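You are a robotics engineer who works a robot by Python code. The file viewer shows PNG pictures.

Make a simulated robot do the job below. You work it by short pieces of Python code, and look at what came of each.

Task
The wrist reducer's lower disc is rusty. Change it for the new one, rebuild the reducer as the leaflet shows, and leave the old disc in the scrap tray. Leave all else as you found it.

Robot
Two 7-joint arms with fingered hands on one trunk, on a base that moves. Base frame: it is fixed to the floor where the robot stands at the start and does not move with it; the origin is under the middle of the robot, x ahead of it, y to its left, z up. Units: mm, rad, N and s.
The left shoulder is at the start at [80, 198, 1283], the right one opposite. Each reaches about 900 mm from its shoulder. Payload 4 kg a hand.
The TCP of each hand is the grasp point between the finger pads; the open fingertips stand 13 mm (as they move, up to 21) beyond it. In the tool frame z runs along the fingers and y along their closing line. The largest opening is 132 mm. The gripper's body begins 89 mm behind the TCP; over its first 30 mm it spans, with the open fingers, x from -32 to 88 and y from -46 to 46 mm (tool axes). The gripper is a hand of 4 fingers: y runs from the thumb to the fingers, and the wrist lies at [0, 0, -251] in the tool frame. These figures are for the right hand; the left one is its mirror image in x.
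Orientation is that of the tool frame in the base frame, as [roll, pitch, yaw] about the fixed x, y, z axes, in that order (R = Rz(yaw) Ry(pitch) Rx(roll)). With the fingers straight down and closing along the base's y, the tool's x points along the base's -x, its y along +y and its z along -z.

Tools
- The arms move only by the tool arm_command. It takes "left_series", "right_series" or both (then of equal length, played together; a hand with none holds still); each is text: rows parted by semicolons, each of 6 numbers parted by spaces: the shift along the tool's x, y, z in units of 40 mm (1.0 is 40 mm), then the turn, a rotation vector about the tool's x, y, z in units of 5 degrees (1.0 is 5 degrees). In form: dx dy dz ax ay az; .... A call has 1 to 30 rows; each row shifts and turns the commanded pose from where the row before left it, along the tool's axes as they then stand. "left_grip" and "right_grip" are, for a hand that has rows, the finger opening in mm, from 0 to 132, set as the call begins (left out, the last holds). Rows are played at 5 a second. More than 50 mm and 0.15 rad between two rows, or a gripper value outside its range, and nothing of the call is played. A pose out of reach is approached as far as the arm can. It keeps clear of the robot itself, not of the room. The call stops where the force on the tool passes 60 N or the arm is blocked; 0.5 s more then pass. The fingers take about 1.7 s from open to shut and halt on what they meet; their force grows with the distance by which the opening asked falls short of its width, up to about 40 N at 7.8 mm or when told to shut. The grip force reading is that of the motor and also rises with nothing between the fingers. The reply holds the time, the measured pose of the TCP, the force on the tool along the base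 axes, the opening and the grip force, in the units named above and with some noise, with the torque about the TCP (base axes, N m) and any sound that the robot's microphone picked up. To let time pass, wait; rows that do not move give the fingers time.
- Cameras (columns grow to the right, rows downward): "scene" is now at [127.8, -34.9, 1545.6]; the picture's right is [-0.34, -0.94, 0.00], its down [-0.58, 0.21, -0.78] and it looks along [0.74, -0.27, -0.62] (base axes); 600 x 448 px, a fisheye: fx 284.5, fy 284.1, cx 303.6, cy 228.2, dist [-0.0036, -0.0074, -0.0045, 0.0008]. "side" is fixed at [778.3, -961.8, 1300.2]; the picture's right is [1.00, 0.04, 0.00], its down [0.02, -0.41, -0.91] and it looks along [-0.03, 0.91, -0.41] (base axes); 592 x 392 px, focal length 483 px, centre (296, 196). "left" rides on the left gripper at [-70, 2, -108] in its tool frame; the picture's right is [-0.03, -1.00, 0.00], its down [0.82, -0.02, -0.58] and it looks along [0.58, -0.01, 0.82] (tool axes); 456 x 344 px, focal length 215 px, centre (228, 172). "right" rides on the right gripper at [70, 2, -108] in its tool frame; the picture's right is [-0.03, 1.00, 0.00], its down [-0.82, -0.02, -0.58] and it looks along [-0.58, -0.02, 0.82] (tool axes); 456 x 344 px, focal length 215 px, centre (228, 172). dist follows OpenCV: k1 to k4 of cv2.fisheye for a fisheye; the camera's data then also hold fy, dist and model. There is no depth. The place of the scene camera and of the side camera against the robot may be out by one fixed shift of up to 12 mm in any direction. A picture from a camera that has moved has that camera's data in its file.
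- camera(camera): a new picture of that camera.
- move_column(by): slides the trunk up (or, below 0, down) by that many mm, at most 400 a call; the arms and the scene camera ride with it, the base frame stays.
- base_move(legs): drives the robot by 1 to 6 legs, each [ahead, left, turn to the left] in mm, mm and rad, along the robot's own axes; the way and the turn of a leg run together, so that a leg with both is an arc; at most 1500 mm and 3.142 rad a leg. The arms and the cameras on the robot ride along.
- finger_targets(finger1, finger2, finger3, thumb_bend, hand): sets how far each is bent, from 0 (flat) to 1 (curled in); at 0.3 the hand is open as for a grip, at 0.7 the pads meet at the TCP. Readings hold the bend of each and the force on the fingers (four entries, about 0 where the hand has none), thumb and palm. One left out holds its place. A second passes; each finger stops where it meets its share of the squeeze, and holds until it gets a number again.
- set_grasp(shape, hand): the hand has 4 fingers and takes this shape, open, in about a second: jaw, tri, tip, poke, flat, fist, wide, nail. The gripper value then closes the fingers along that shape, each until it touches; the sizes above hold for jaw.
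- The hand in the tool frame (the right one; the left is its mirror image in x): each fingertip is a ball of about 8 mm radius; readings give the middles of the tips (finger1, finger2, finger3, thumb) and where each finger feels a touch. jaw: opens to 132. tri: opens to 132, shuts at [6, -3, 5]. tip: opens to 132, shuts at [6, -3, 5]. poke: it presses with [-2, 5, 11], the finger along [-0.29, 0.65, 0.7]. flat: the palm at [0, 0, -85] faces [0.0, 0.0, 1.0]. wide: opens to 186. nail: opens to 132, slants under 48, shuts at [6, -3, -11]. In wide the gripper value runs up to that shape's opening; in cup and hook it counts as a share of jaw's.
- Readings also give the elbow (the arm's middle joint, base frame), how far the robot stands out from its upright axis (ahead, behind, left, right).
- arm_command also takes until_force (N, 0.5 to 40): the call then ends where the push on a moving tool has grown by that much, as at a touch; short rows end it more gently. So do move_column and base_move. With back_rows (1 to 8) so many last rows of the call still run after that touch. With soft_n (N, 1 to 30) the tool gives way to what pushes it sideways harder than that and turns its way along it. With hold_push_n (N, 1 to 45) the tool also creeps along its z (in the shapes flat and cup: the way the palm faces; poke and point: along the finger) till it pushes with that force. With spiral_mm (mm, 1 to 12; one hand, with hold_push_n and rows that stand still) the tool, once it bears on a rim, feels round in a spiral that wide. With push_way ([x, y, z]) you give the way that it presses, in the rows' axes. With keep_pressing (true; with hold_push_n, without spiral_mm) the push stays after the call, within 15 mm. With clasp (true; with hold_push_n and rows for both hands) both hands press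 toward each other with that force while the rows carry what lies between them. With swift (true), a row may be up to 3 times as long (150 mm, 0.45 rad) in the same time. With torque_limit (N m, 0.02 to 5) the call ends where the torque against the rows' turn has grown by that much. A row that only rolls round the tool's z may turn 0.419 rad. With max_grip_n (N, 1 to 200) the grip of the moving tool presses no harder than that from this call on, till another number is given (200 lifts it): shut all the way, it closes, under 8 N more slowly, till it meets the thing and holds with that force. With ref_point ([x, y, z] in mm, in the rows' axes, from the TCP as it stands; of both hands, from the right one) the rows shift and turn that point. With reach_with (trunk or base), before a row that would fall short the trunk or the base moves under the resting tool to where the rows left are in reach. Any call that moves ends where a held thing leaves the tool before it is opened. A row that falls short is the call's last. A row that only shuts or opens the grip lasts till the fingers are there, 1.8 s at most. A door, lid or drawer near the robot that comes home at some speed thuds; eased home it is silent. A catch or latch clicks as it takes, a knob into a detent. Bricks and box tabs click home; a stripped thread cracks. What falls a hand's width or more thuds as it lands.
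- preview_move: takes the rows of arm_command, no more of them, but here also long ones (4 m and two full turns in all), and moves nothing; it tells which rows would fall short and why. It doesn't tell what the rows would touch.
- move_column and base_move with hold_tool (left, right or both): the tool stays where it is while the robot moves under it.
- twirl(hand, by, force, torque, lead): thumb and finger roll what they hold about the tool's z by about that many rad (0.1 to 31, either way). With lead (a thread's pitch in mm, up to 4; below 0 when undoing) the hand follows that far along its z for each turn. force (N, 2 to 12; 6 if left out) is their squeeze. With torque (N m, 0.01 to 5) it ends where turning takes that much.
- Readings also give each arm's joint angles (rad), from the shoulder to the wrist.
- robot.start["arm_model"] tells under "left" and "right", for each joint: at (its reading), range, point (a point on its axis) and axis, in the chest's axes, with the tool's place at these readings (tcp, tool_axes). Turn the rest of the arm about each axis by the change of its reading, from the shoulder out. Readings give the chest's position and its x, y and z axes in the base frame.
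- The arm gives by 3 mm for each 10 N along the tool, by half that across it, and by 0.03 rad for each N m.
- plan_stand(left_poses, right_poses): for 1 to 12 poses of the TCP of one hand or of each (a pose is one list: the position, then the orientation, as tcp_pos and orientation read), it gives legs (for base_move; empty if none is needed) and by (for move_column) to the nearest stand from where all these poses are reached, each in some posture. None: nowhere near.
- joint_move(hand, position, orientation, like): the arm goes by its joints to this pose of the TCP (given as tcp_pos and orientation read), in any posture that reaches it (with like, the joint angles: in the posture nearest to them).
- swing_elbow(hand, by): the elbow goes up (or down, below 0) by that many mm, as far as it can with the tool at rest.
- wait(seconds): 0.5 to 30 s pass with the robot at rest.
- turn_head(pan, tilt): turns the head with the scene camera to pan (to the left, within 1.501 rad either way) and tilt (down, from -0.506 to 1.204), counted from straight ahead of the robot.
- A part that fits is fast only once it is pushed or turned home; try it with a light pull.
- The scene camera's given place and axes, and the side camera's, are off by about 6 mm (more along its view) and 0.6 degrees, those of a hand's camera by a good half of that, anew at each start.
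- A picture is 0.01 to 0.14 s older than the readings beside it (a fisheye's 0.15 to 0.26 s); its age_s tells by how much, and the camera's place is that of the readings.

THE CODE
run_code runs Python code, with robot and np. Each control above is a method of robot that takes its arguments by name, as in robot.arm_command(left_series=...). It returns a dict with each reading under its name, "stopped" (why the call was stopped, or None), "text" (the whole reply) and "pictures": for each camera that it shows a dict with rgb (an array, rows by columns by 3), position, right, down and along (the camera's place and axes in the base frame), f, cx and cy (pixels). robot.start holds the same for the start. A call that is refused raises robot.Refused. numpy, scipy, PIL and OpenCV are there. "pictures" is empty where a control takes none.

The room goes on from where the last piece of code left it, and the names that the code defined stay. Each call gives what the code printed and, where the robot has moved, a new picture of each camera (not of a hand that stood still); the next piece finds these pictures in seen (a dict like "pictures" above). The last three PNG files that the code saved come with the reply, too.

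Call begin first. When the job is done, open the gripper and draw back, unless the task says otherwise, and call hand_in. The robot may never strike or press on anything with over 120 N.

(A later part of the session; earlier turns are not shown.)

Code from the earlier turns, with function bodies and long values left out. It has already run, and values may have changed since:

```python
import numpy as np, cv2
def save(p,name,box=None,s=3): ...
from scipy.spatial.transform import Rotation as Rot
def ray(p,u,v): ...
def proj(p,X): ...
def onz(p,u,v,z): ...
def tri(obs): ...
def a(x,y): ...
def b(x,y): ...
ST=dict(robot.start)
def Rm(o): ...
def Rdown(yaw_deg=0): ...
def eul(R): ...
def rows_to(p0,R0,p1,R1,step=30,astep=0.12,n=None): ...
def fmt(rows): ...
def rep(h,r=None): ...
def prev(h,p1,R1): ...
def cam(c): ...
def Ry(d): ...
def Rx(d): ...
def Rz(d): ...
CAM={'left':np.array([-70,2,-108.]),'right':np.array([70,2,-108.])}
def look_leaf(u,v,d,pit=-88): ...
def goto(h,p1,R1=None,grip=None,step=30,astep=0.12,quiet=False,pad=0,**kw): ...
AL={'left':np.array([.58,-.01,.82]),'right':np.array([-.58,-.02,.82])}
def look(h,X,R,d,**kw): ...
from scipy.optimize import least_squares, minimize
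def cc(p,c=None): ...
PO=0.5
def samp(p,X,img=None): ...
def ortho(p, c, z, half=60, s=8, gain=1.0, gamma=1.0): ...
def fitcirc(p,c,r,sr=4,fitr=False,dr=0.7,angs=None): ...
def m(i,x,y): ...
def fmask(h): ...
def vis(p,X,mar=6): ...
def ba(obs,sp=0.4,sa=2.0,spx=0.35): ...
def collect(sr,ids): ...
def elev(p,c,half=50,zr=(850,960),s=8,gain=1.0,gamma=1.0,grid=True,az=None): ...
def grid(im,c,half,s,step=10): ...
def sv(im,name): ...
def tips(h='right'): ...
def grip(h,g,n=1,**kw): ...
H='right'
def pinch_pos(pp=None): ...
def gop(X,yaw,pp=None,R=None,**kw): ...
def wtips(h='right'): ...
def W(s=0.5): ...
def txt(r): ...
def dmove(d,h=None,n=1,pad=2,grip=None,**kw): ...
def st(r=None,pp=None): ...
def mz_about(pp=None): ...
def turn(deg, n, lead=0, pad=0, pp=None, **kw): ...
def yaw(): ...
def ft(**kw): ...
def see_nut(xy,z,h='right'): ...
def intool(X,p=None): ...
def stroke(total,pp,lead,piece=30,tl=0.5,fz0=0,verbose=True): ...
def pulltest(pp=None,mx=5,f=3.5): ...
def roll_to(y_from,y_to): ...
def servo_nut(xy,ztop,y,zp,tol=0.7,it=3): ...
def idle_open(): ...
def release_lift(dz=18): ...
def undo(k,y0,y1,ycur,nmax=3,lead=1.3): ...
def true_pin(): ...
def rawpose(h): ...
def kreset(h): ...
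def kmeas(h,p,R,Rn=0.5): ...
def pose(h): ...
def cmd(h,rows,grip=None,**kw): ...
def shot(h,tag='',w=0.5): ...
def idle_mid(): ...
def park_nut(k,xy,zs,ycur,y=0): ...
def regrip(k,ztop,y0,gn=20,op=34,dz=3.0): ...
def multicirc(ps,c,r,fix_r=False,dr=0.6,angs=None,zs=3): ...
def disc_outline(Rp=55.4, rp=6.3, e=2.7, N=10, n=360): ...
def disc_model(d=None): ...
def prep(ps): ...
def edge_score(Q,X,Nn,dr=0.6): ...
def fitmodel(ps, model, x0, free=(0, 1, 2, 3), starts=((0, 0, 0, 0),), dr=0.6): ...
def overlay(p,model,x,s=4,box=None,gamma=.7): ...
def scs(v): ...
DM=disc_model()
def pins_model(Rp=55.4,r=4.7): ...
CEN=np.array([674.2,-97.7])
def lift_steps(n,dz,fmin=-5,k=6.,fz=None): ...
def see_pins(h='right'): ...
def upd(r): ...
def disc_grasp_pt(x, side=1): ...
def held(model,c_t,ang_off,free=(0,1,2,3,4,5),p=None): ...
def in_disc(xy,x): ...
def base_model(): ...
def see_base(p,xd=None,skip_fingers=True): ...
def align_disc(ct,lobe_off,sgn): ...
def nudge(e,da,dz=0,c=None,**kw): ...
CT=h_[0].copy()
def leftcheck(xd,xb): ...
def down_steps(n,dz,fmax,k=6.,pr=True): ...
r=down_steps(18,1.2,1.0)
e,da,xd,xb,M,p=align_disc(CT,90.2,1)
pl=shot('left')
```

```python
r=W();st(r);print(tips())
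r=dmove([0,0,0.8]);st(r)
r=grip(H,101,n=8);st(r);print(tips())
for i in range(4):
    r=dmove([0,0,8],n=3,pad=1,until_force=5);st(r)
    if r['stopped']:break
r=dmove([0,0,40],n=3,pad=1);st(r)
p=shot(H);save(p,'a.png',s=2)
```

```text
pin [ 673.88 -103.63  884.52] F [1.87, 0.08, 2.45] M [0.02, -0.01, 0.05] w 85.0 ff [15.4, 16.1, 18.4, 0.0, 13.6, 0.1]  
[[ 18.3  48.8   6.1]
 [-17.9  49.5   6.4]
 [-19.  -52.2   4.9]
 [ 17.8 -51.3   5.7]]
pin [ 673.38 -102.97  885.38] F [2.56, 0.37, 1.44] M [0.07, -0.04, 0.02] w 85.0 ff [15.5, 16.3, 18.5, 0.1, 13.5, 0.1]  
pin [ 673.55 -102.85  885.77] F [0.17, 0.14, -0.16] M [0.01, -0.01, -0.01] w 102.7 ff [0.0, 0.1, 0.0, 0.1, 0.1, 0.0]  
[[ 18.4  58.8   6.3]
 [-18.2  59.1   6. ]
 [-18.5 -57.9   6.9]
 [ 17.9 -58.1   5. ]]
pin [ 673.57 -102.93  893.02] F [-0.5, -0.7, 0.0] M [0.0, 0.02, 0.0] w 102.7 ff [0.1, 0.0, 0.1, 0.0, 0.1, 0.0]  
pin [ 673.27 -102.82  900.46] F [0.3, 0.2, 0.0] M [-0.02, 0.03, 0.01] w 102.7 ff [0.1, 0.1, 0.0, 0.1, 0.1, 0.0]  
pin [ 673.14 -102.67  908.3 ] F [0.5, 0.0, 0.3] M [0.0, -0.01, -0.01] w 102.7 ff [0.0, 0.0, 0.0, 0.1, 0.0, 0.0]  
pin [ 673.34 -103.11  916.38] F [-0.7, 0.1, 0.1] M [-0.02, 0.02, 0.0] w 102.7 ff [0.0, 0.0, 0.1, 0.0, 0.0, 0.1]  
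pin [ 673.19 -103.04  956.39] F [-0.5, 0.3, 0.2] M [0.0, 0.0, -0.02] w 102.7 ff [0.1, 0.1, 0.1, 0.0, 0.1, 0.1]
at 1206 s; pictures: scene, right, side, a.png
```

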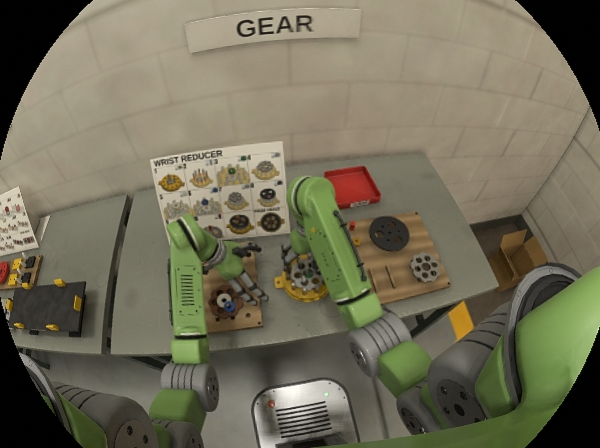

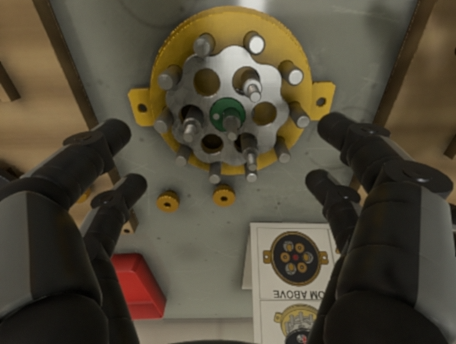

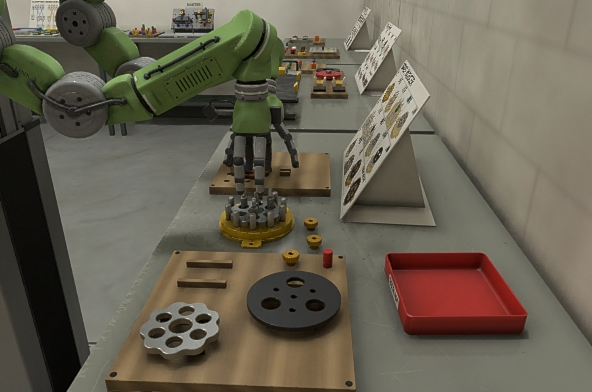

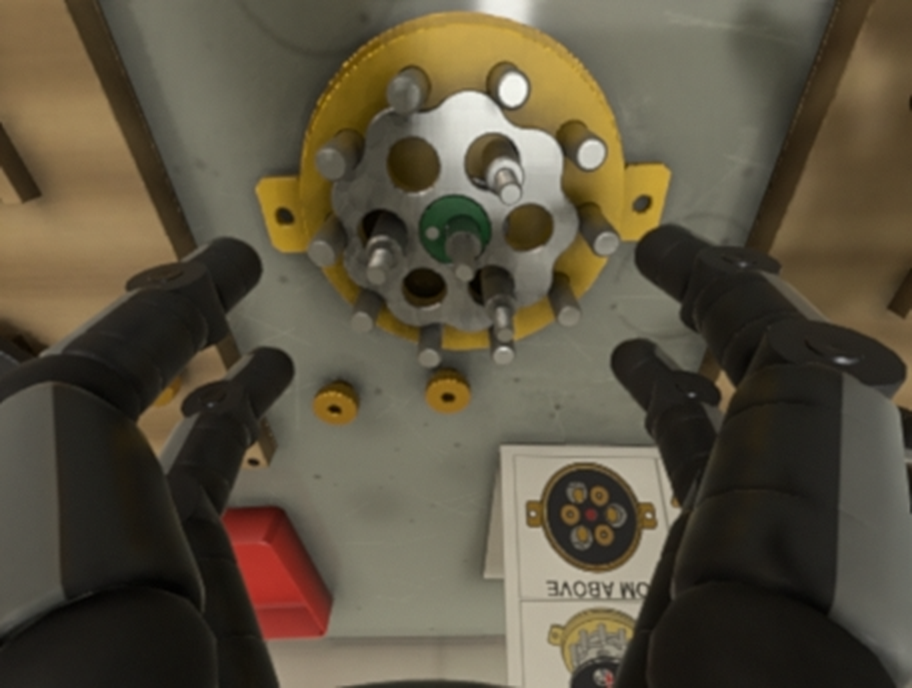

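```python
x,s=fitmodel([p],DM,[674.1,-100.4,886,89],free=(0,1,3));print(x,s)
sv(ortho(p,CEN,886,half=75,s=5,gamma=.8),'a.png')
goto('right',[660,-140,1020],Rdown(0),quiet=True)
print(pose('left'),ST['left_joints'] if 'left_joints' in ST else [k for k in ST if 'left' in k])
print(CAM,AL)
goto('left',[660,80,990],Rz(90)@Ry(15)@Rdown(),quiet=True)
pl1=shot('left');save(pl1,'b.png',s=2)
```

```text
[ 673.75 -101.15  886.     89.09    0.      0.  ] 1.74
(array([673.91,  45.4 , 935.9 ]), array([[ 0.  , -1.  ,  0.  ],
       [-0.88, -0.  , -0.47],
       [ 0.47, -0.  , -0.88]])) ['left_tcp_pos', 'left_orientation', 'left_ft_force', 'left_moment', 'left_width', 'left_finger_force', 'left_shape', 'left_bend', 'left_finger forces', 'left_fingertips', 'left_joint angles', 'left_elbow', 'trunk travel left (down, up)', "left joints allow a turn about the tool's z of", 'left hand out of reach, approached as far as the arm can', 'left_mean force']
{'left': array([ -70.,    2., -108.]), 'right': array([  70.,    2., -108.])} {'left': array([ 0.58, -0.01,  0.82]), 'right': array([-0.58, -0.02,  0.82])}
at 1208 s; pictures: scene, right, left, side, a.png, b.png
```

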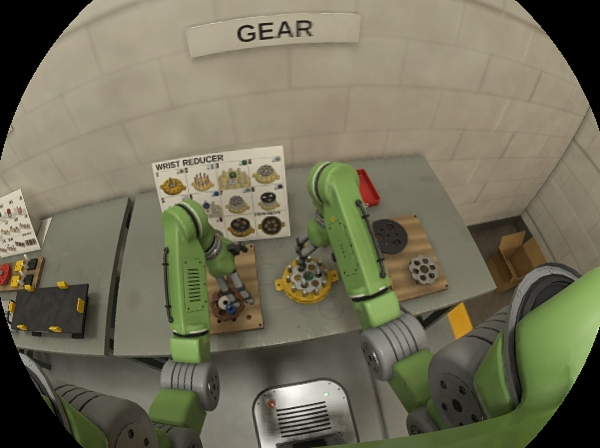

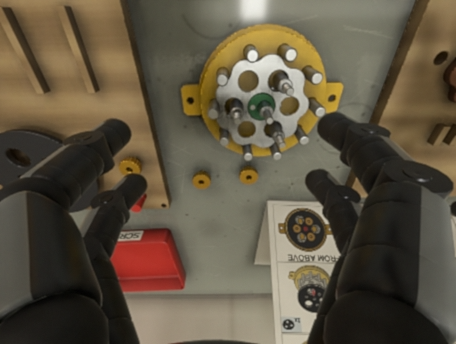

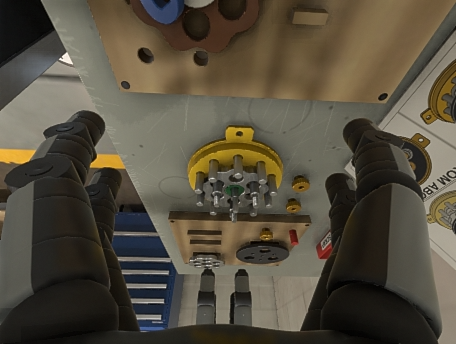

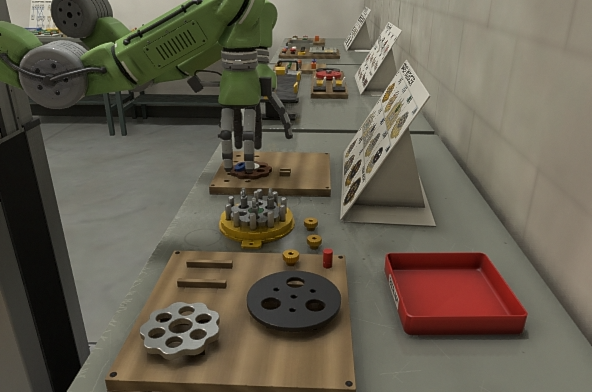

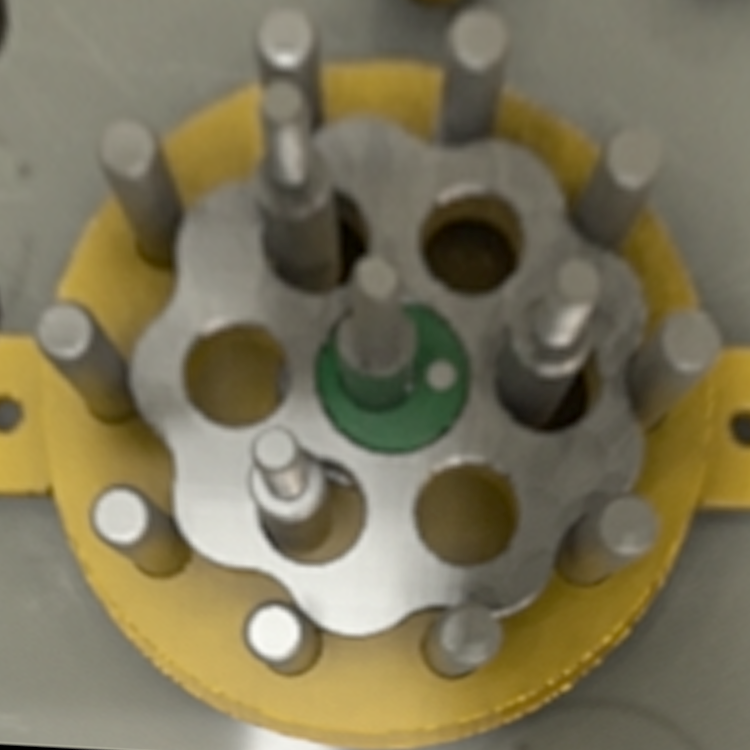

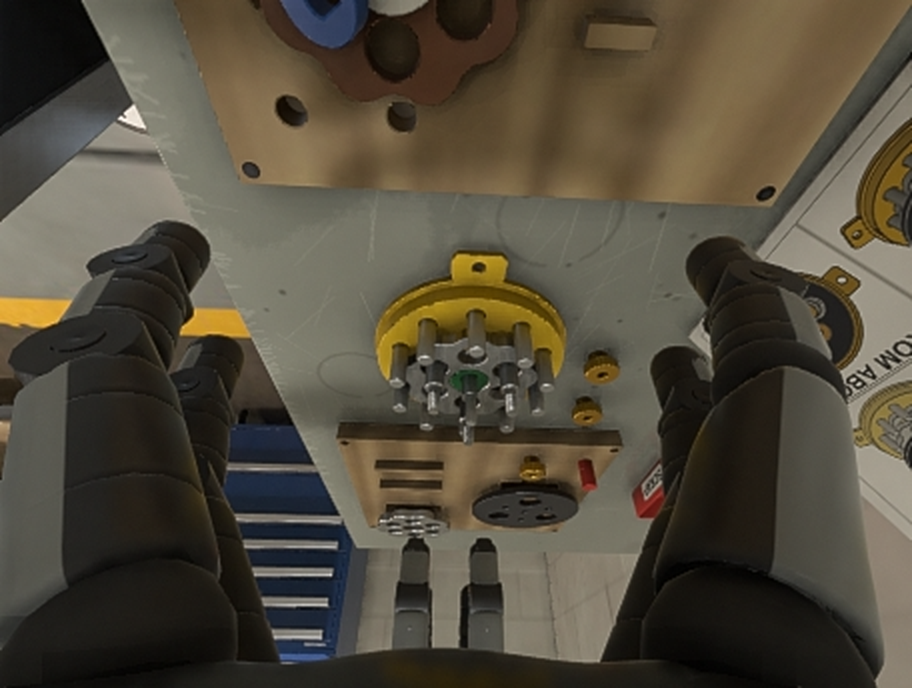

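```python
X=[620,140,888]
pl1=look('left',X,Rdown(90),170,quiet=True);print(pose('left')[0])
save(pl1,'a.png',s=2)
pl2=look('left',X,Rdown(45),160,quiet=True);print(pose('left')[0])
pl3=look('left',X,Rdown(0),160,quiet=True);print(pose('left')[0])
sv(np.hstack([ortho(q,X,890,half=45,s=6,gamma=.7) for q in (pl1,pl2,pl3)]),'b.png')
```

```text
[620.02 168.   919.15]
[636.44 155.42 911.69]
[642.76 139.85 910.67]
at 1215 s; pictures: scene, left, side, a.png, b.png
```

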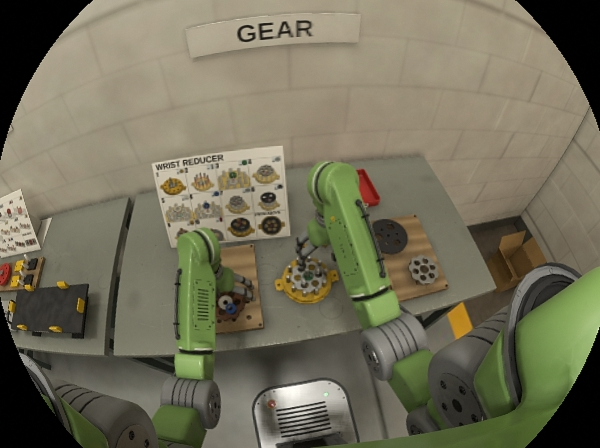

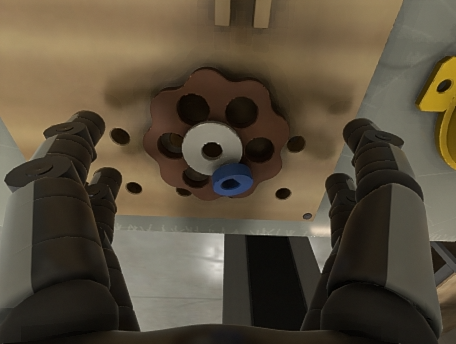

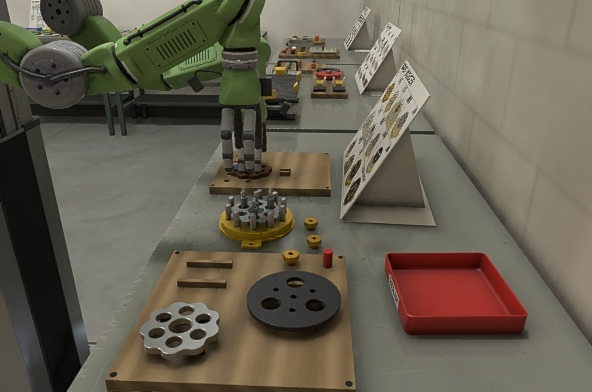

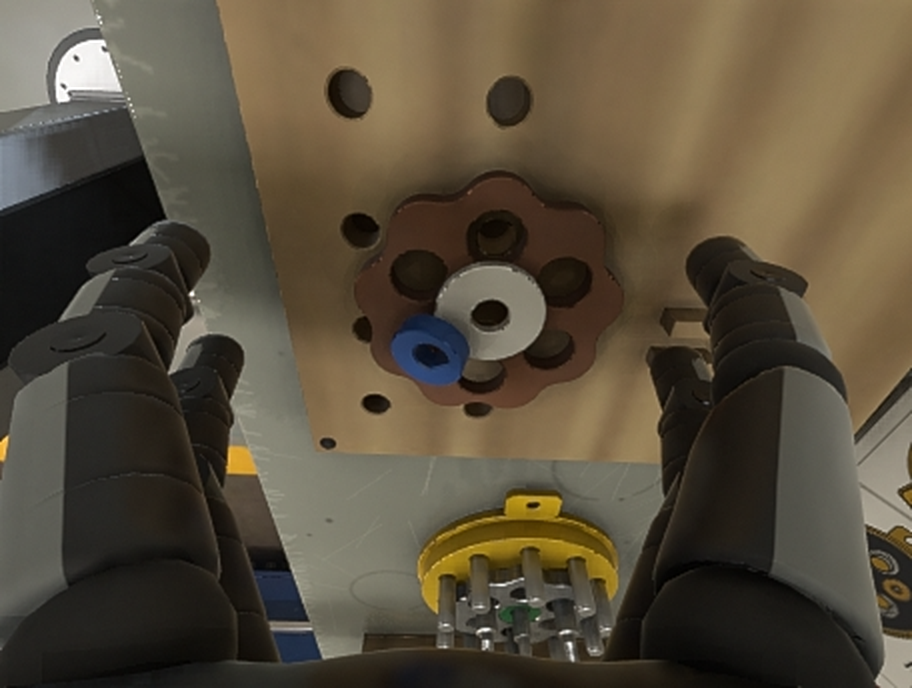

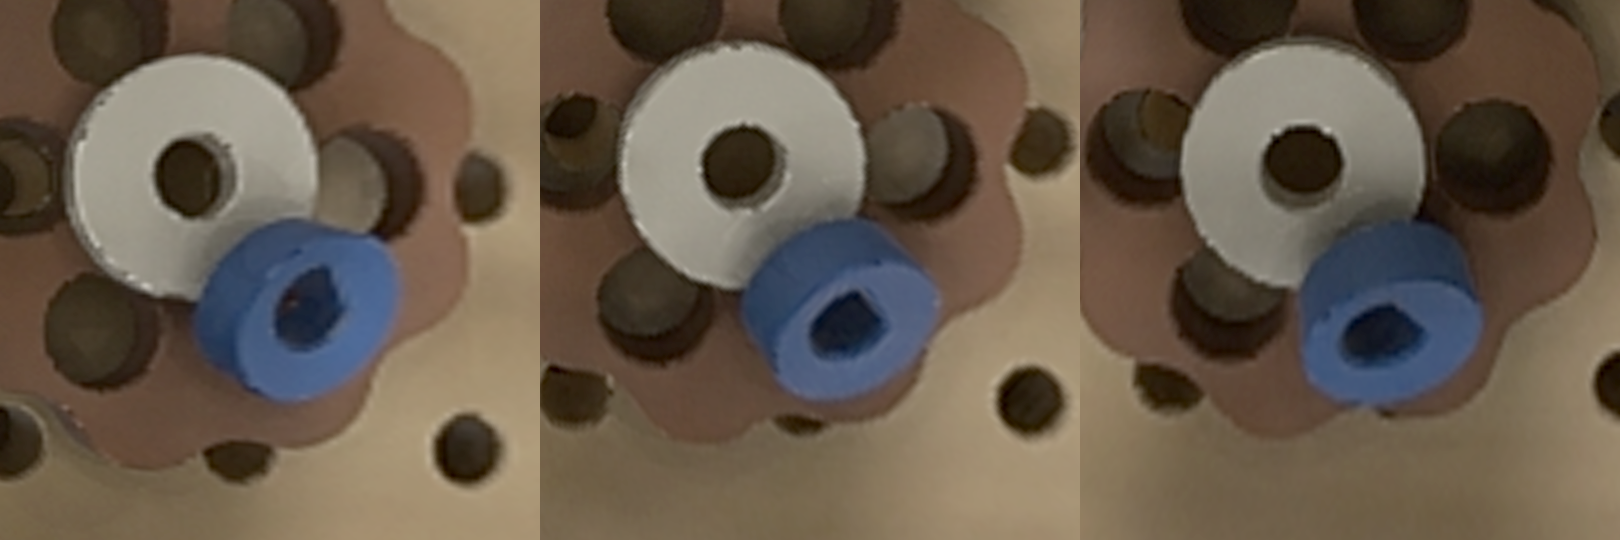

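```python
th=np.linspace(0,2*np.pi,72,endpoint=False);U2=np.c_[np.cos(th),np.sin(th)]
CM=(U2*15,U2)
def seg_blue(p):
    f=p['rgb'].astype(float);return (f[...,2]-f[...,0])/(f.sum(2)+30)
def cam_pts(x,n=48):
    t=np.linspace(0,2*np.pi,n,endpoint=False);R=Rx(x[3])@Ry(x[4])
    c=np.c_[15*np.cos(t),15*np.sin(t),0*t]
    return np.vstack([c+[0,0,5],c-[0,0,5]])@R.T+x[:3]
def sil_score(ps,x,s=4,R0=None):
    tot=0
    for q,m,o in ps:
        X=cam_pts(x) if R0 is None else (cam_pts(np.r_[0,0,0,x[3:]])@R0.T+x[:3])
        uv=(proj(q,X)-o)*s
        hull=cv2.convexHull((uv*16-8).astype(np.int32));im=np.zeros(m.shape,np.uint8);cv2.fillConvexPoly(im,hull,255,cv2.LINE_AA,4)
        tot+=np.abs(im/255.-m).sum()/s/s
    return tot
def prep_sil(p,X,s=4,hw=45,thr=0.07):
    q=cc(p);u,v=proj(q,X)[0].astype(int);o=np.array([max(u-hw,0),max(v-hw,0)])
    b=seg_blue(p)[o[1]:o[1]+2*hw,o[0]:o[0]+2*hw];b=cv2.resize(b,None,fx=s,fy=s,interpolation=cv2.INTER_CUBIC)
    m=(b>thr).astype(np.uint8);n,lab,stt,_=cv2.connectedComponentsWithStats(m);k=1+np.argmax(stt[1:,4]);m=(lab==k).astype(np.uint8)
    hull=cv2.convexHull(cv2.findNonZero(m));m2=np.zeros_like(m);cv2.fillConvexPoly(m2,hull,1)
    return q,m2.astype(float),o
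print(PO)
ps=[prep_sil(q,[612,134,891]) for q in (pl1,pl2,pl3)]
best=None
for t0 in ([10,-14],[0,0],[15,-20]):
    x0=np.r_[612,134,890,t0];res=minimize(lambda x:sil_score(ps,x),x0,method='Nelder-Mead',options=dict(initial_simplex=np.vstack([x0,x0+np.diag([1.5,1.5,1.5,5,5])]),xatol=.05,fatol=.05))
    print(res.x,res.fun)
    if best is None or res.fun<best.fun:best=res
xc=best.x;nrm=Rx(xc[3])@Ry(xc[4])@[0,0,1];print('n',nrm,np.degrees(np.arccos(nrm[2])),np.degrees(np.arctan2(nrm[1],nrm[0])))
print('washer',multicirc([pl1,pl2,pl3],[634,149,886],21))
print('disc',fitmodel([pl1,pl2,pl3],DM,[633.3,146.4,882,89]))
ims=[]
for p_ in (pl1,pl2,pl3):
    uv=proj(cc(p_),cam_pts(xc));s=8;u,v=uv.mean(0).astype(int)
    im=cv2.resize(((p_['rgb'][v-30:v+30,u-30:u+30]/255.)**.7*255).astype(np.uint8),None,fx=s,fy=s,interpolation=cv2.INTER_CUBIC)
    for a,b in (uv-[u-30,v-30])*s: cv2.circle(im,(int(a),int(b)),1,(255,0,0),-1)
    ims.append(im)
sv(np.hstack(ims),'a.png')
```

```text
0.5
[612.76 134.38 888.48  15.89 -20.03] 280.97352941176473
[612.49 134.1  888.11  13.66 -21.89] 269.7424019607843
[612.86 134.41 888.56  14.48 -21.93] 276.8345588235294
n [-0.37 -0.22  0.9 ] 25.619469315279623 -149.5590931647749
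washer (array([635.24, 148.75, 884.65,  21.29]), np.float64(1.94))
disc (array([634.97, 146.47, 880.32,  88.25,   0.  ,   0.  ]), np.float64(1.22))
at 1215 s; pictures: a.png
```

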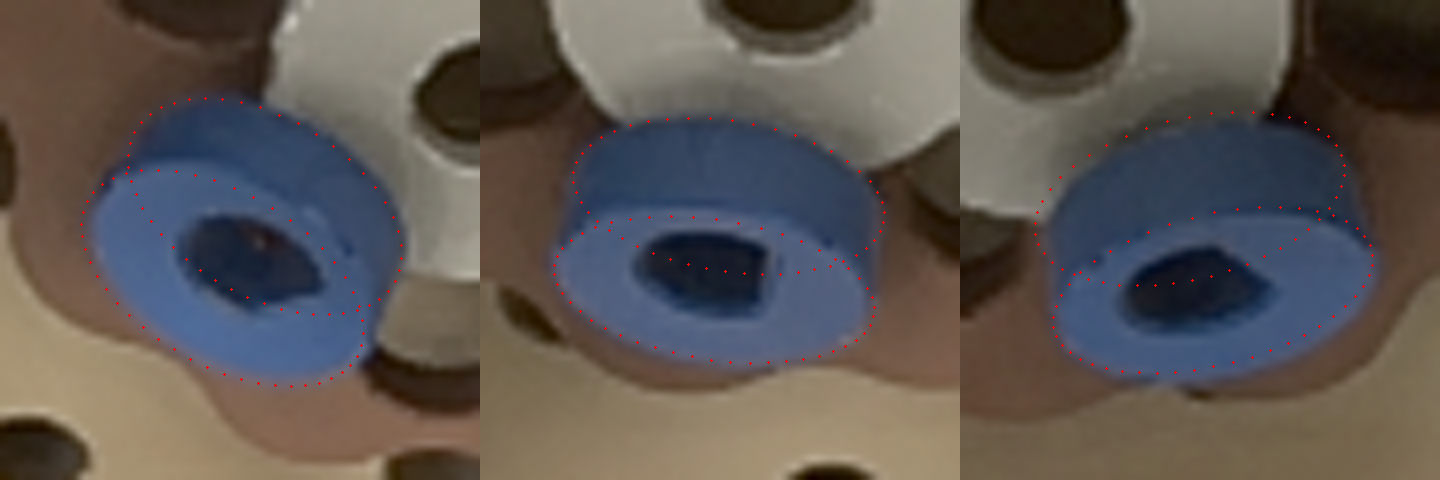

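```python
print(robot.start['arm_model']['left'])
print({k:ST[k] for k in ST if 'chest' in k or 'trunk' in k or 'joint' in k})
for y in (180,225,270,135,90):
    R=Rx(-90)@Rdown(y);print('LEFT',y,R[:,2].round(2),R[:,0].round(2));prev('left',[600,20,1030],R)
```

```text
{'at': [-0.23283, 0.429, 0.72867, 0.90146, 1.85651, 2.84942, -2.62271], 'range': [[-1.8675, 1.8675], [-1.15192, 2.16421], [-0.45379, 1.65806], [0.03491, 2.56563], [-2.86234, 2.86234], [-2.86234, 2.86234], [-3.00197, 3.00197]], 'point': [[76.8, 198.5, 100.2], [77.1, 198.4, 0.2], [145.4, 182.2, -152.4], [309.2, 143.3, -186.4], [409.5, 119.5, -172.2], [587.6, 77.3, -74.4], [587.8, 77.3, -144.4]], 'axis': [[-0.0023, 0.0007, 1.0], [-0.2307, -0.973, 0.0001], [-0.2307, -0.973, 0.0001], [-0.2307, -0.973, 0.0001], [-0.8582, 0.2035, -0.4712], [-0.7538, 0.4297, 0.4971], [-0.0037, 0.0007, 1.0]], 'slides': [False, False, False, False, False, False, False], 'tcp': [588.5, 77.1, -325.8], 'tool_axes': [[-1.0, 0.0, -0.0037], [0.0, 1.0, -0.0007], [0.0037, -0.0007, -1.0]]}
{'left_joint angles': [-0.159, -0.319, 0.841, 1.335, 2.258, 2.36, -2.293], 'right_joint angles': [-0.152, -0.365, 1.272, 1.134, 1.915, 2.786, 0.503], 'trunk travel left (down, up)': [-808.0, 32.0], 'chest position': [202.3, -0.1, 1398.0], 'chest axes': [[1.0, 0.0, -0.0017], [0.0, 1.0, 0.0], [0.0017, 0.0, 1.0]], "left joints allow a turn about the tool's z of": [0.873, -5.411], "right joints allow a turn about the tool's z of": [2.443, -3.665]}
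LEFT 180 [ 0. -1. -0.] [ 1. -0.  0.]
left hand would fall short: row 3, 4, 5, 6, 7, 8 (row 3: joint 5 at its end (1 is at the shoulder); short by 8.0 mm and 0.157 rad; another posture of the arm reaches the last pose; with reach_with the robot looks for a place from which the rows are in reach)
left fingertips at the last pose, as now bent (base frame): [[581.0, 15.0, 1104.0], [617.0, 15.0, 1104.0], [618.0, 15.0, 956.0], [582.0, 15.0, 956.0]]
LEFT 225 [ 0. -1. -0.] [ 0.71  0.   -0.71]
left hand would fall short: row 3, 4, 5, 6, 7, 8 (row 3: joint 5 at its end (1 is at the shoulder); short by 13.0 mm and 0.192 rad; another posture of the arm reaches the last pose; with reach_with the robot looks for a place from which the rows are in reach)
left fingertips at the last pose, as now bent (base frame): [[639.0, 15.0, 1095.0], [664.0, 15.0, 1070.0], [560.0, 15.0, 965.0], [534.0, 15.0, 990.0]]
LEFT 270 [ 0. -1. -0.] [ 0.  0. -1.]
left hand would fall short: row 3, 4, 5, 6, 7, 8 (row 3: joint 5 at its end (1 is at the shoulder); short by 12.0 mm and 0.14 rad; another posture of the arm reaches the last pose; with reach_with the robot looks for a place from which the rows are in reach)
left fingertips at the last pose, as now bent (base frame): [[673.0, 15.0, 1048.0], [673.0, 15.0, 1012.0], [525.0, 15.0, 1012.0], [525.0, 15.0, 1048.0]]
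LEFT 135 [ 0. -1. -0.] [ 0.71 -0.    0.71]
left hand would fall short: row 6, 7, 8 (row 6: joint 5, 6 at its end (1 is at the shoulder); short by 12.0 mm and 0.157 rad; another posture of the arm reaches the last pose; with reach_with the robot looks for a place from which the rows are in reach)
left fingertips at the last pose, as now bent (base frame): [[534.0, 15.0, 1069.0], [560.0, 15.0, 1095.0], [665.0, 15.0, 990.0], [639.0, 15.0, 965.0]]
LEFT 90 [ 0. -1. -0.] [-0. -0.  1.]
left hand would fall short: row 6, 7, 8 (row 6: joint 5, 6 at its end (1 is at the shoulder); short by 21.0 mm and 0.244 rad; another posture of the arm reaches the last pose; with reach_with the robot looks for a place from which the rows are in reach)
left fingertips at the last pose, as now bent (base frame): [[525.0, 15.0, 1011.0], [525.0, 15.0, 1047.0], [673.0, 15.0, 1048.0], [673.0, 15.0, 1012.0]]
at 1215 s; pictures: scene, side
```

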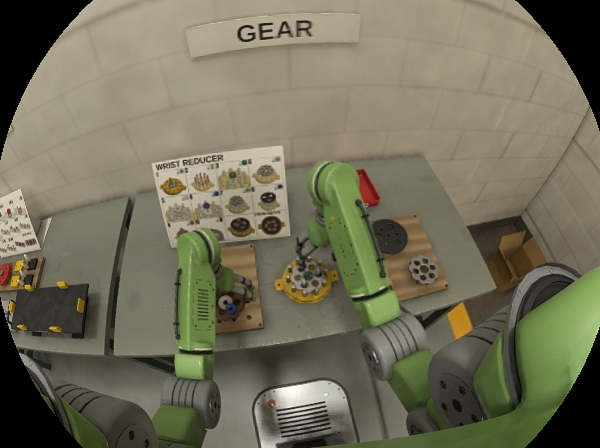

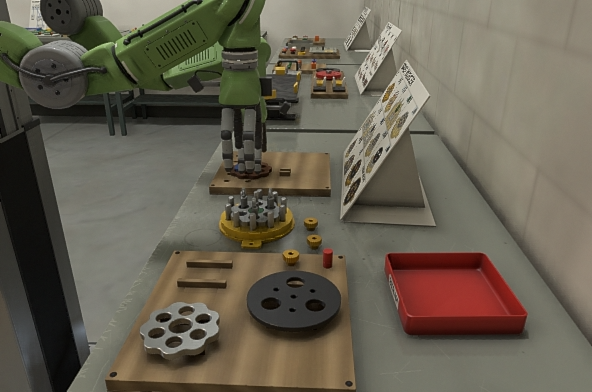

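```python
AM=robot.start['arm_model']
def fk(h,q,chest=None,allp=False):
    m=AM[h];R=np.eye(3);t=np.zeros(3);pts=[]
    for i in range(7):
        a=np.array(m['axis'][i]);a=a/np.linalg.norm(a);p_=np.array(m['point'][i]);pts.append(R@p_+t)
        Ri=Rot.from_rotvec(a*(q[i]-m['at'][i])).as_matrix();t=R@(p_-Ri@p_)+t;R=R@Ri
    c=np.array(ST['chest position'] if chest is None else chest)
    P=R@np.array(m['tcp'])+t+c;Rt=R@np.array(m['tool_axes']).T
    return (P,Rt,np.array(pts)+c) if allp else (P,Rt)
for h in ('left','right'):
    print(fk(h,ST[h+'_joint angles']),pose(h))
print(AM['right'])
from scipy.optimize import least_squares
def ik(h,P,R,q0,chest=None,w=0.02,mar=0.08,zonly=False):
    rg=np.array(AM[h]['range']);lo,hi=rg[:,0]+mar,rg[:,1]-mar
    def f(q):
        p_,R_=fk(h,q,chest)
        e=(R_[:,2]-R[:,2]) if zonly else Rot.from_matrix(R_@R.T).as_rotvec()
        return np.r_[(p_-P)/100,e*2,w*(q-q0)]
    r=least_squares(f,np.clip(q0,lo+1e-3,hi-1e-3),bounds=(lo,hi),max_nfev=60)
    return r.x,np.linalg.norm(r.fun[:3])*100,np.degrees(np.linalg.norm(r.fun[3:6])/2)
import time;t0=time.time()
for h,sg in (('left',-1),('right',1)):
    q0=np.array(ST[h+'_joint angles'])
    for P in ([600,20,1030],[600,-100,1030],[600,120,1030],[720,0,1060],[600,0,1200]):
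        R=Rx(90*sg)@Rdown(0);q,e,a=ik(h,np.array(P),R,q0,zonly=True,w=0.005);print(h,P,q.round(2),round(e,1),round(a,1))
print(time.time()-t0)
```

```text
(array([641.18, 140.53, 912.14]), array([[-1., -0.,  0.],
       [-0.,  1.,  0.],
       [-0.,  0., -1.]])) (array([642.76, 139.85, 910.67]), array([[-1.,  0., -0.],
       [ 0.,  1.,  0.],
       [ 0.,  0., -1.]]))
(array([ 658.72, -139.19, 1022.06]), array([[-1.  ,  0.01,  0.  ],
       [ 0.01,  1.  , -0.  ],
       [-0.  , -0.  , -1.  ]])) (array([ 659.7 , -140.21, 1020.42]), array([[-1.,  0.,  0.],
       [ 0.,  1.,  0.],
       [-0.,  0., -1.]]))
{'at': [0.44262, -0.62622, 1.66365, 1.02817, 1.84761, 2.86025, -0.16616], 'range': [[-1.8675, 1.8675], [-1.15192, 2.16421], [-0.45379, 1.65806], [0.03491, 2.56563], [-2.86234, 2.86234], [-2.86234, 2.86234], [-3.00197, 3.00197]], 'point': [[76.8, -196.6, 100.5], [77.1, -196.7, 0.4], [-11.6, -154.6, -135.8], [135.8, -224.4, -189.8], [228.9, -268.5, -174.9], [393.6, -346.7, -76.0], [394.1, -346.8, -146.0]], 'axis': [[0.0023, -0.0007, -1.0], [-0.4283, -0.9036, -0.0004], [-0.4283, -0.9036, -0.0004], [-0.4283, -0.9036, -0.0004], [0.7942, -0.3766, 0.4769], [0.8577, -0.1444, -0.4935], [0.0074, -0.0021, -1.0]], 'slides': [False, False, False, False, False, False, False], 'tcp': [395.5, -347.2, -327.3], 'tool_axes': [[-1.0, 0.0002, -0.0074], [0.0002, 1.0, -0.0021], [0.0074, -0.0021, -1.0]]}
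left [600, 20, 1030] [ 0.17 -0.28  1.58  0.11  2.78  2.78 -2.83] 59.3 39.9
left [600, -100, 1030] [-0.29  0.35 -0.21  2.13  2.78  2.78 -1.41] 42.0 47.5
left [600, 120, 1030] [ 0.44 -0.35  1.58  0.11  2.78  2.78 -2.92] 47.5 30.7
left [720, 0, 1060] [-0.04  0.57 -0.21  1.78  2.78  2.78 -1.92] 11.5 46.2
left [600, 0, 1200] [-0.18  0.15  0.19  2.49  2.78  2.78 -2.92] 34.7 41.3
right [600, 20, 1030] [-0.11  0.23 -0.21  2.22  2.78  2.78  0.62] 16.4 46.3
right [600, -100, 1030] [ 0.39 -0.34  1.58  0.11  2.78  2.78 -1.41] 50.0 32.2
right [600, 120, 1030] [-0.33  0.38 -0.21  2.1   2.78  2.78  1.23] 47.8 48.0
right [720, 0, 1060] [-0.04  0.57 -0.21  1.78  2.78  2.78 -0.07] 11.2 46.2
right [600, 0, 1200] [-0.17  0.15  0.19  2.49  2.78  2.78  2.07] 34.9 41.4
1.4309039115905762
at 1215 s; pictures: none, as the robot has not moved
```

```python
rng=np.random.default_rng(0)
def sols(h,P,R,n=24,zonly=True):
    rg=np.array(AM[h]['range']);out=[]
    for i in range(n):
        q0=np.array(ST[h+'_joint angles']).copy();q0[4:]=rng.uniform(rg[4:,0],rg[4:,1])*0.9;q0[2]=0.6;q0[3]=1.3;q0[1]=0
        q,e,a=ik(h,np.array(P,float),R,q0,zonly=zonly,w=0.003,mar=0.2)
        if e<1 and a<0.5 and not any(np.abs(q[4:6]-o[4:6]).max()<0.5 for o in out): out.append(q)
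    return out
for h,sg in (('left',-1),('right',1)):
    for P in ([620,0,1050],[700,0,1100]):
        for q in sols(h,P,Rx(90*sg)@Rdown(0)):
            p_,R_,pts=fk(h,q,allp=True);print(h,P,q.round(2),'elbow',pts[3].round(),'wr',pts[5].round(),'x',R_[:,0].round(2))
for h in ('left','right'): print(fk(h,ST[h+'_joint angles'],allp=True)[2].round(),ST[h+'_elbow'])
```

```text
left [620, 0, 1050] [ 0.16 -0.25  0.53  1.3   2.31 -2.14 -2.48] elbow [ 318.  204. 1084.] wr [ 620.  251. 1050.] x [-0.09 -0.    1.  ]
left [620, 0, 1050] [ 0.16 -0.24  0.51  1.32 -2.31  2.14  2.23] elbow [ 318.  204. 1083.] wr [ 620.  251. 1050.] x [ 0.18  0.   -0.98]
left [700, 0, 1100] [ 0.13  0.02  0.47  1.19 -2.27  2.1  -0.  ] elbow [ 395.  213. 1100.] wr [ 700.  251. 1100.] x [0.56 0.   0.83]
left [700, 0, 1100] [ 0.13  0.02  0.5   1.17  2.3  -2.1   1.39] elbow [ 395.  213. 1102.] wr [ 700.  251. 1100.] x [-0.54 -0.   -0.84]
right [620, 0, 1050] [ 0.16 -0.22  0.47  1.34 -2.31  2.15 -2.47] elbow [ 318. -203. 1081.] wr [ 620. -251. 1050.] x [ 0.99 -0.    0.17]
right [620, 0, 1050] [ 0.16 -0.24  0.51  1.31  2.32 -2.15  1.78] elbow [ 318. -203. 1083.] wr [ 620. -251. 1050.] x [ 0.86 -0.    0.52]
right [700, 0, 1100] [ 0.13  0.01  0.5   1.16  2.3  -2.1   2.23] elbow [ 395. -212. 1102.] wr [ 700. -251. 1100.] x [ 0.99 -0.    0.17]
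right [700, 0, 1100] [ 0.13  0.03  0.46  1.19 -2.27  2.1   1.57] elbow [ 395. -212. 1100.] wr [ 700. -251. 1100.] x [-0.83  0.    0.56]
[[ 279.  198. 1498.]
 [ 279.  198. 1398.]
 [ 228.  207. 1239.]
 [ 342.  188. 1111.]
 [ 444.  172. 1104.]
 [ 640.  140. 1164.]
 [ 641.  140. 1094.]] [343.0, 187.5, 1112.1]
[[ 279. -197. 1498.]
 [ 279. -197. 1398.]
 [ 220. -206. 1241.]
 [ 373. -183. 1167.]
 [ 475. -167. 1179.]
 [ 658. -139. 1273.]
 [ 658. -139. 1203.]] [374.2, -183.0, 1164.2]
at 1215 s; pictures: none, as the robot has not moved
```

```python
def ikf(h,P,R,fam=-1,q7s=(-2,0,2)):
    best=None
    for q7 in q7s:
        q0=np.array([0,-0.25,0.8,1.3,1.5 if fam<0 else 2.0,2.4*fam,q7]);q,e,a=ik(h,np.array(P,float),R,q0,w=0.004,mar=0.03)
        if best is None or e+a<best[1]+best[2]:best=(q,e,a)
    return best
def Ralign(n,yawd):
    # hand z=-n, from Rdown(yawd) by the least rotation
    n=np.array(n,float)/np.linalg.norm(n);ax=np.cross([0,0,1],n);a=np.arcsin(np.linalg.norm(ax))
    return (Rot.from_rotvec(ax/np.linalg.norm(ax)*a).as_matrix() if a>1e-6 else np.eye(3))@Rdown(yawd)
Rpk=Ralign(nrm,210);print(Rpk.round(2))
def show(h,P,R,t=''):
    q,e,a=ikf(h,P,R);print(h,t,q.round(2),round(e,1),round(a,1));return q
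show('left',np.array([612.6,134.2,889])-Rpk@[-18,0,5],Rpk,'pick')
for y in (0,90,180,210,270): show('left',[620,140,900],Rdown(y),'down%d'%y)
for y in (0,90,180,270): show('left',[640,0,1040],Rx(-90)@Rdown(y),'in%d'%y)
for y in (-90,0,90,180): show('right',[640,0,1040],Rx(90)@Rdown(y),'in%d'%y)
for y in (-130,-90,-31,0,90,180): show('right',[674,-97,900],Rdown(y),'down%d'%y)
```

```text
[[ 0.78  0.5   0.37]
 [ 0.45 -0.87  0.22]
 [ 0.43 -0.   -0.9 ]]
left pick [-0.42 -0.51  0.6   1.72  0.24 -1.88 -0.07] 0.0 0.0
left down0 [-0.17 -0.37  0.79  1.42  0.87 -2.34  2.61] 0.0 0.0
left down90 [-0.17 -0.32  0.69  1.5   0.9  -2.39 -2.07] 0.0 0.0
left down180 [-0.17 -0.28  0.63  1.54  0.92 -2.41 -0.48] 0.0 0.0
left down210 [-0.17 -0.32  0.7   1.49  0.9  -2.38  0.02] 0.0 0.0
left down270 [-0.17 -0.4   0.85  1.37  0.85 -2.31  1.02] 0.0 0.0
left in0 [ 0.15 -0.25  0.69  1.06  2.29 -2.13  2.23] 0.0 0.0
left in90 [ 0.15 -0.21  0.6   1.13  2.3  -2.13 -2.46] 0.0 0.0
left in180 [ 0.15 -0.19  0.55  1.17  2.3  -2.13 -0.88] 0.0 0.0
left in270 [ 0.15 -0.27  0.75  1.    2.29 -2.13  0.64] 0.0 0.0
right in-90 [ 0.15 -0.27  0.75  1.    2.29 -2.13  0.64] 0.0 0.0
right in0 [ 0.15 -0.19  0.55  1.17  2.3  -2.13 -0.88] 0.0 0.0
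right in90 [ 0.15 -0.21  0.6   1.13  2.3  -2.13 -2.46] 0.0 0.0
right in180 [ 0.15 -0.25  0.69  1.06  2.3  -2.13  2.23] 0.0 0.0
right down-130 [-0.25 -0.08  0.62  1.3   0.86 -2.33  1.81] 0.0 0.0
right down-90 [-0.25 -0.16  0.78  1.17  0.81 -2.26  1.06] 0.0 0.0
right down-31 [-0.25 -0.1   0.65  1.27  0.85 -2.31  0.07] 0.0 0.0
right down0 [-0.25 -0.07  0.59  1.32  0.87 -2.34 -0.45] 0.0 0.0
right down90 [-0.25 -0.09  0.64  1.29  0.86 -2.32 -2.04] 0.0 0.0
right down180 [-0.25 -0.13  0.73  1.22  0.83 -2.28  2.65] 0.0 0.0
at 1215 s; pictures: none, as the robot has not moved
```

```python
goto('left',[640,140,1000],Rdown(0),quiet=True)
goto('left',[600,290,1120],Rdown(90),quiet=True)
goto('right',[600,-290,1120],Rdown(0),quiet=True)
def jpath(h,q1,n=8):
    q0=np.array(ST[h+'_joint angles']);return [q0+(q1-q0)*k/n for k in range(1,n+1)]
for h,P,y in (('left',[600,290,1120],180),('right',[600,-290,1120],0)):
    q1=show(h,P,Rdown(y));print(ST[h+'_joint angles'])
    for q in jpath(h,q1):
        p_,R_,pts=fk(h,q,allp=True);print(q.round(2),p_.round(),R_[:,2].round(2),pts[3].round())
```

```text
!! SHORT [ 16.9 -67.8 -56.4] 41.4384178004158 
!! SHORT [ 30.7  77.6 -53.6] 0.4511787269172099 
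left  [ 0.28 -0.79  1.63  1.37  1.27 -2.83 -0.58] 21.7 9.0
[0.073, -0.696, 1.653, 1.114, 1.833, 2.88, -2.11]
[ 0.1  -0.71  1.65  1.15  1.76  2.17 -1.92] [ 658.  381. 1125.] [ 0.19  0.6  -0.78] [ 328.  203. 1200.]
[ 0.12 -0.72  1.65  1.18  1.69  1.45 -1.73] [ 713.  457. 1263.] [ 0.43  0.87 -0.24] [ 326.  204. 1199.]
[ 0.15 -0.73  1.64  1.21  1.62  0.74 -1.54] [ 765.  418. 1404.] [0.66 0.68 0.3 ] [ 323.  205. 1198.]
[ 0.18 -0.74  1.64  1.24  1.55  0.02 -1.35] [ 800.  296. 1468.] [0.82 0.17 0.54] [ 320.  205. 1197.]
[ 0.2  -0.75  1.64  1.27  1.48 -0.69 -1.16] [ 803.  167. 1420.] [ 0.86 -0.37  0.34] [ 318.  206. 1196.]
[ 0.23 -0.77  1.63  1.3   1.41 -1.4  -0.96] [ 768.  109. 1291.] [ 0.75 -0.63 -0.19] [ 315.  206. 1195.]
[ 0.25 -0.78  1.63  1.34  1.34 -2.12 -0.77] [ 696.  158. 1157.] [ 0.49 -0.46 -0.74] [ 312.  206. 1195.]
[ 0.28 -0.79  1.63  1.37  1.27 -2.83 -0.58] [ 603.  291. 1099.] [ 0.15  0.04 -0.99] [ 309.  206. 1194.]
right  [ 0.28 -0.79  1.63  1.37  1.27 -2.83 -0.59] 21.6 8.9
[0.04, -0.632, 1.66, 1.037, 1.836, 2.873, 0.23]
[ 0.07 -0.65  1.66  1.08  1.77  2.16  0.13] [ 675. -370. 1128.] [ 0.21 -0.59 -0.78] [ 340. -201. 1205.]
[ 0.1  -0.67  1.65  1.12  1.69  1.45  0.03] [ 730. -446. 1266.] [ 0.46 -0.86 -0.24] [ 336. -202. 1203.]
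[ 0.13 -0.69  1.65  1.16  1.62  0.73 -0.08] [ 779. -408. 1405.] [ 0.68 -0.67  0.3 ] [ 331. -204. 1201.]
[ 0.16 -0.71  1.64  1.2   1.55  0.02 -0.18] [ 809. -288. 1468.] [ 0.83 -0.15  0.54] [ 327. -204. 1200.]
[ 0.19 -0.73  1.64  1.24  1.48 -0.69 -0.28] [ 809. -161. 1420.] [0.86 0.38 0.33] [ 323. -205. 1198.]
[ 0.22 -0.75  1.64  1.28  1.41 -1.41 -0.38] [ 771. -106. 1291.] [ 0.75  0.64 -0.2 ] [ 319. -205. 1197.]
[ 0.25 -0.77  1.63  1.32  1.34 -2.12 -0.48] [ 697. -157. 1157.] [ 0.49  0.46 -0.74] [ 314. -206. 1195.]
[ 0.28 -0.79  1.63  1.37  1.27 -2.83 -0.59] [ 603. -291. 1099.] [ 0.15 -0.04 -0.99] [ 310. -205. 1194.]
at 1219 s; pictures: scene, right, left, side
```

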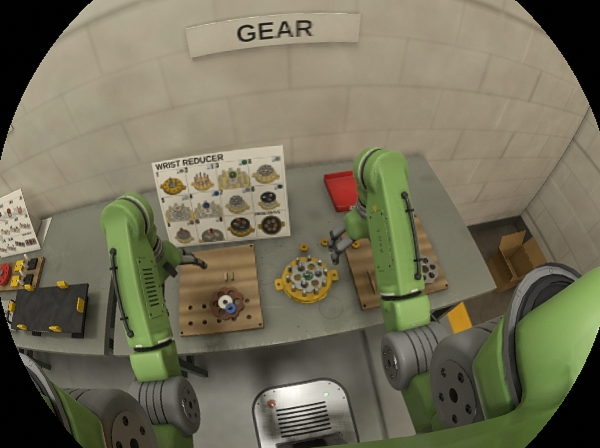

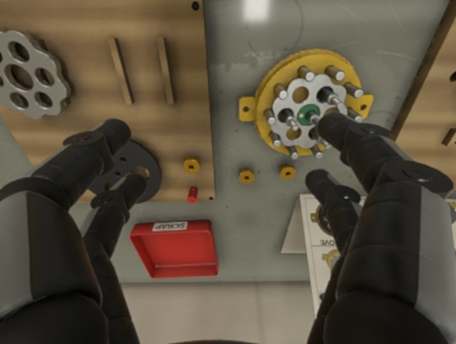

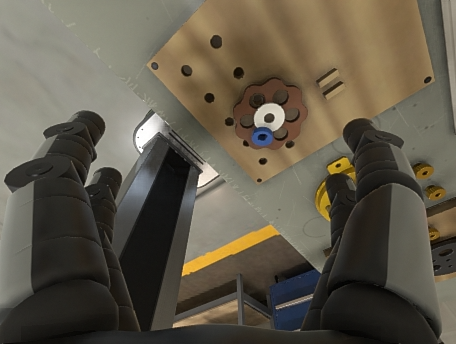

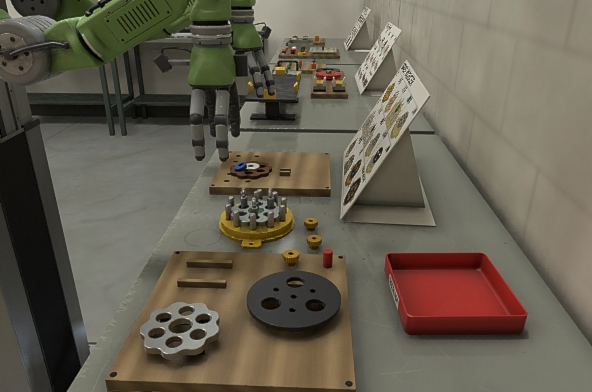

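```python
def jgo(h,q):
    P_,R_=fk(h,q)
    r=upd(robot.joint_move(hand=h,position=list(map(float,P_)),orientation=list(map(float,Rot.from_matrix(R_).as_euler('xyz'))),like=list(map(float,q))))
    kreset(h);print(np.round(ST[h+'_joint angles'],2),np.round(ST[h+'_tcp_pos']),r['stopped'] or '');return r
q1=show('left',[630,250,1030],Rdown(180))
path=jpath('left',q1,n=7)
for q in path: print(q.round(2),fk('left',q)[0].round())
for q in path:
    r=jgo('left',q)
    if r['stopped'] or np.abs(np.array(ST['left_joint angles'])-q)[4:6].max()>0.5:break
```

```text
left  [ 0.15 -0.53  1.4   1.18  1.27 -2.83 -0.45] 0.0 0.0
[ 0.08 -0.67  1.62  1.12  1.75  2.06 -1.87] [ 673.  391. 1130.]
[ 0.09 -0.65  1.58  1.13  1.67  1.25 -1.64] [ 753.  442. 1281.]
[ 0.1  -0.63  1.54  1.14  1.59  0.43 -1.4 ] [ 823.  347. 1402.]
[ 0.12 -0.6   1.51  1.15  1.51 -0.38 -1.16] [ 847.  182. 1397.]
[ 0.13 -0.58  1.47  1.16  1.43 -1.2  -0.92] [ 810.   73. 1267.]
[ 0.14 -0.56  1.44  1.17  1.35 -2.02 -0.69] [ 724.  100. 1105.]
[ 0.15 -0.53  1.4   1.18  1.27 -2.83 -0.45] [ 630.  250. 1030.]
[ 0.09 -0.56  1.43  1.29  1.69  2.17 -1.99] [ 673.  391. 1131.] 
[ 0.09 -0.46  1.26  1.4   1.71  1.32 -1.8 ] [ 753.  442. 1280.] 
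[ 0.11 -0.44  1.24  1.4   1.89  0.48 -1.74] [ 823.  348. 1404.] 
[ 0.12 -0.61  1.52  1.17  1.47 -0.39 -1.12] [ 846.  182. 1399.] 
[ 0.13 -0.59  1.49  1.16  1.43 -1.2  -0.92] [ 810.   73. 1265.] 
[ 0.14 -0.58  1.46  1.17  1.34 -2.   -0.7 ] [ 722.  101. 1098.] 
[ 0.15 -0.6   1.49  1.12  1.16 -2.71 -0.56] [ 628.  252. 1022.]
at 1230 s; pictures: scene, left, side
```

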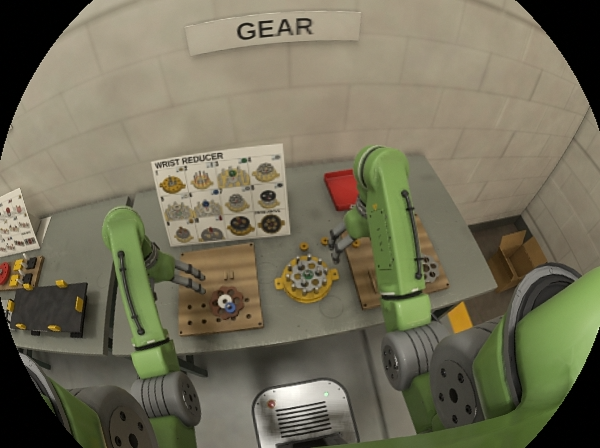

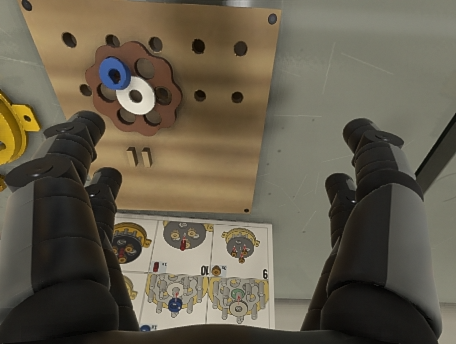

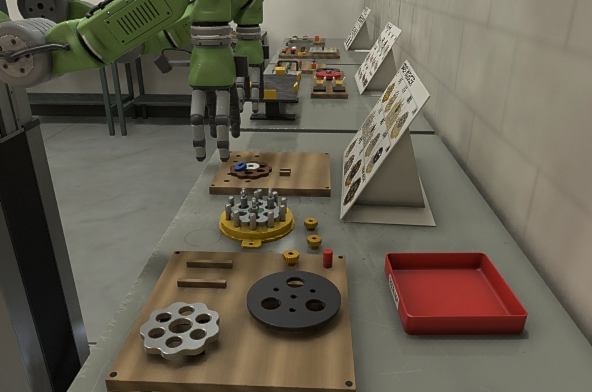

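```python
W();kreset('left');kreset('right')
q1=show('right',[640,-240,1025],Rdown(0))
path=jpath('right',q1,n=7)
for q in path:
    r=jgo('right',q)
    if r['stopped'] or np.abs(np.array(ST['right_joint angles'])-q)[4:6].max()>0.5:break
W();kreset('left');kreset('right')
RL=Rx(-90)@Rdown(270);RR=Rx(90)@Rdown(0)
prev('left',[640,100,1040],RL);prev('right',[640,-100,1040],RR)
```

```text
right  [ 0.12 -0.49  1.39  1.15  1.27 -2.83 -0.42] 0.0 0.0
[ 0.05 -0.57  1.54  1.15  1.71  2.12  0.06] [ 688. -378. 1131.] 
[ 0.06 -0.54  1.48  1.17  1.68  1.27 -0.01] [ 772. -426. 1283.] 
[ 0.08 -0.54  1.48  1.18  1.71  0.44 -0.19] [ 837. -330. 1410.] 
[ 0.08 -0.55  1.49  1.14  1.44 -0.39 -0.07] [ 856. -165. 1402.] 
[ 0.09 -0.55  1.48  1.12  1.43 -1.19 -0.26] [ 816.  -55. 1269.] 
[ 0.11 -0.54  1.49  1.1   1.35 -2.02 -0.33] [ 730.  -87. 1111.] 
[ 0.12 -0.57  1.53  1.05  1.16 -2.71 -0.53] [ 639. -240. 1027.] 
left hand would fall short: row 2, 3, 4, 5, 6, 7, 8 (row 2: joint 3, 6 at its end (1 is at the shoulder); short by 18.0 mm and 0.262 rad; another posture of the arm reaches the last pose; with reach_with the robot looks for a place from which the rows are in reach)
left fingertips at the last pose, as now bent (base frame): [[714.0, 93.0, 1059.0], [714.0, 93.0, 1023.0], [566.0, 93.0, 1023.0], [566.0, 93.0, 1059.0]]
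every row is in reach
right fingertips at the last pose, as now bent (base frame): [[622.0, -94.0, 1100.0], [658.0, -94.0, 1100.0], [658.0, -94.0, 983.0], [622.0, -95.0, 983.0]]
at 1242 s; pictures: scene, right, side
```

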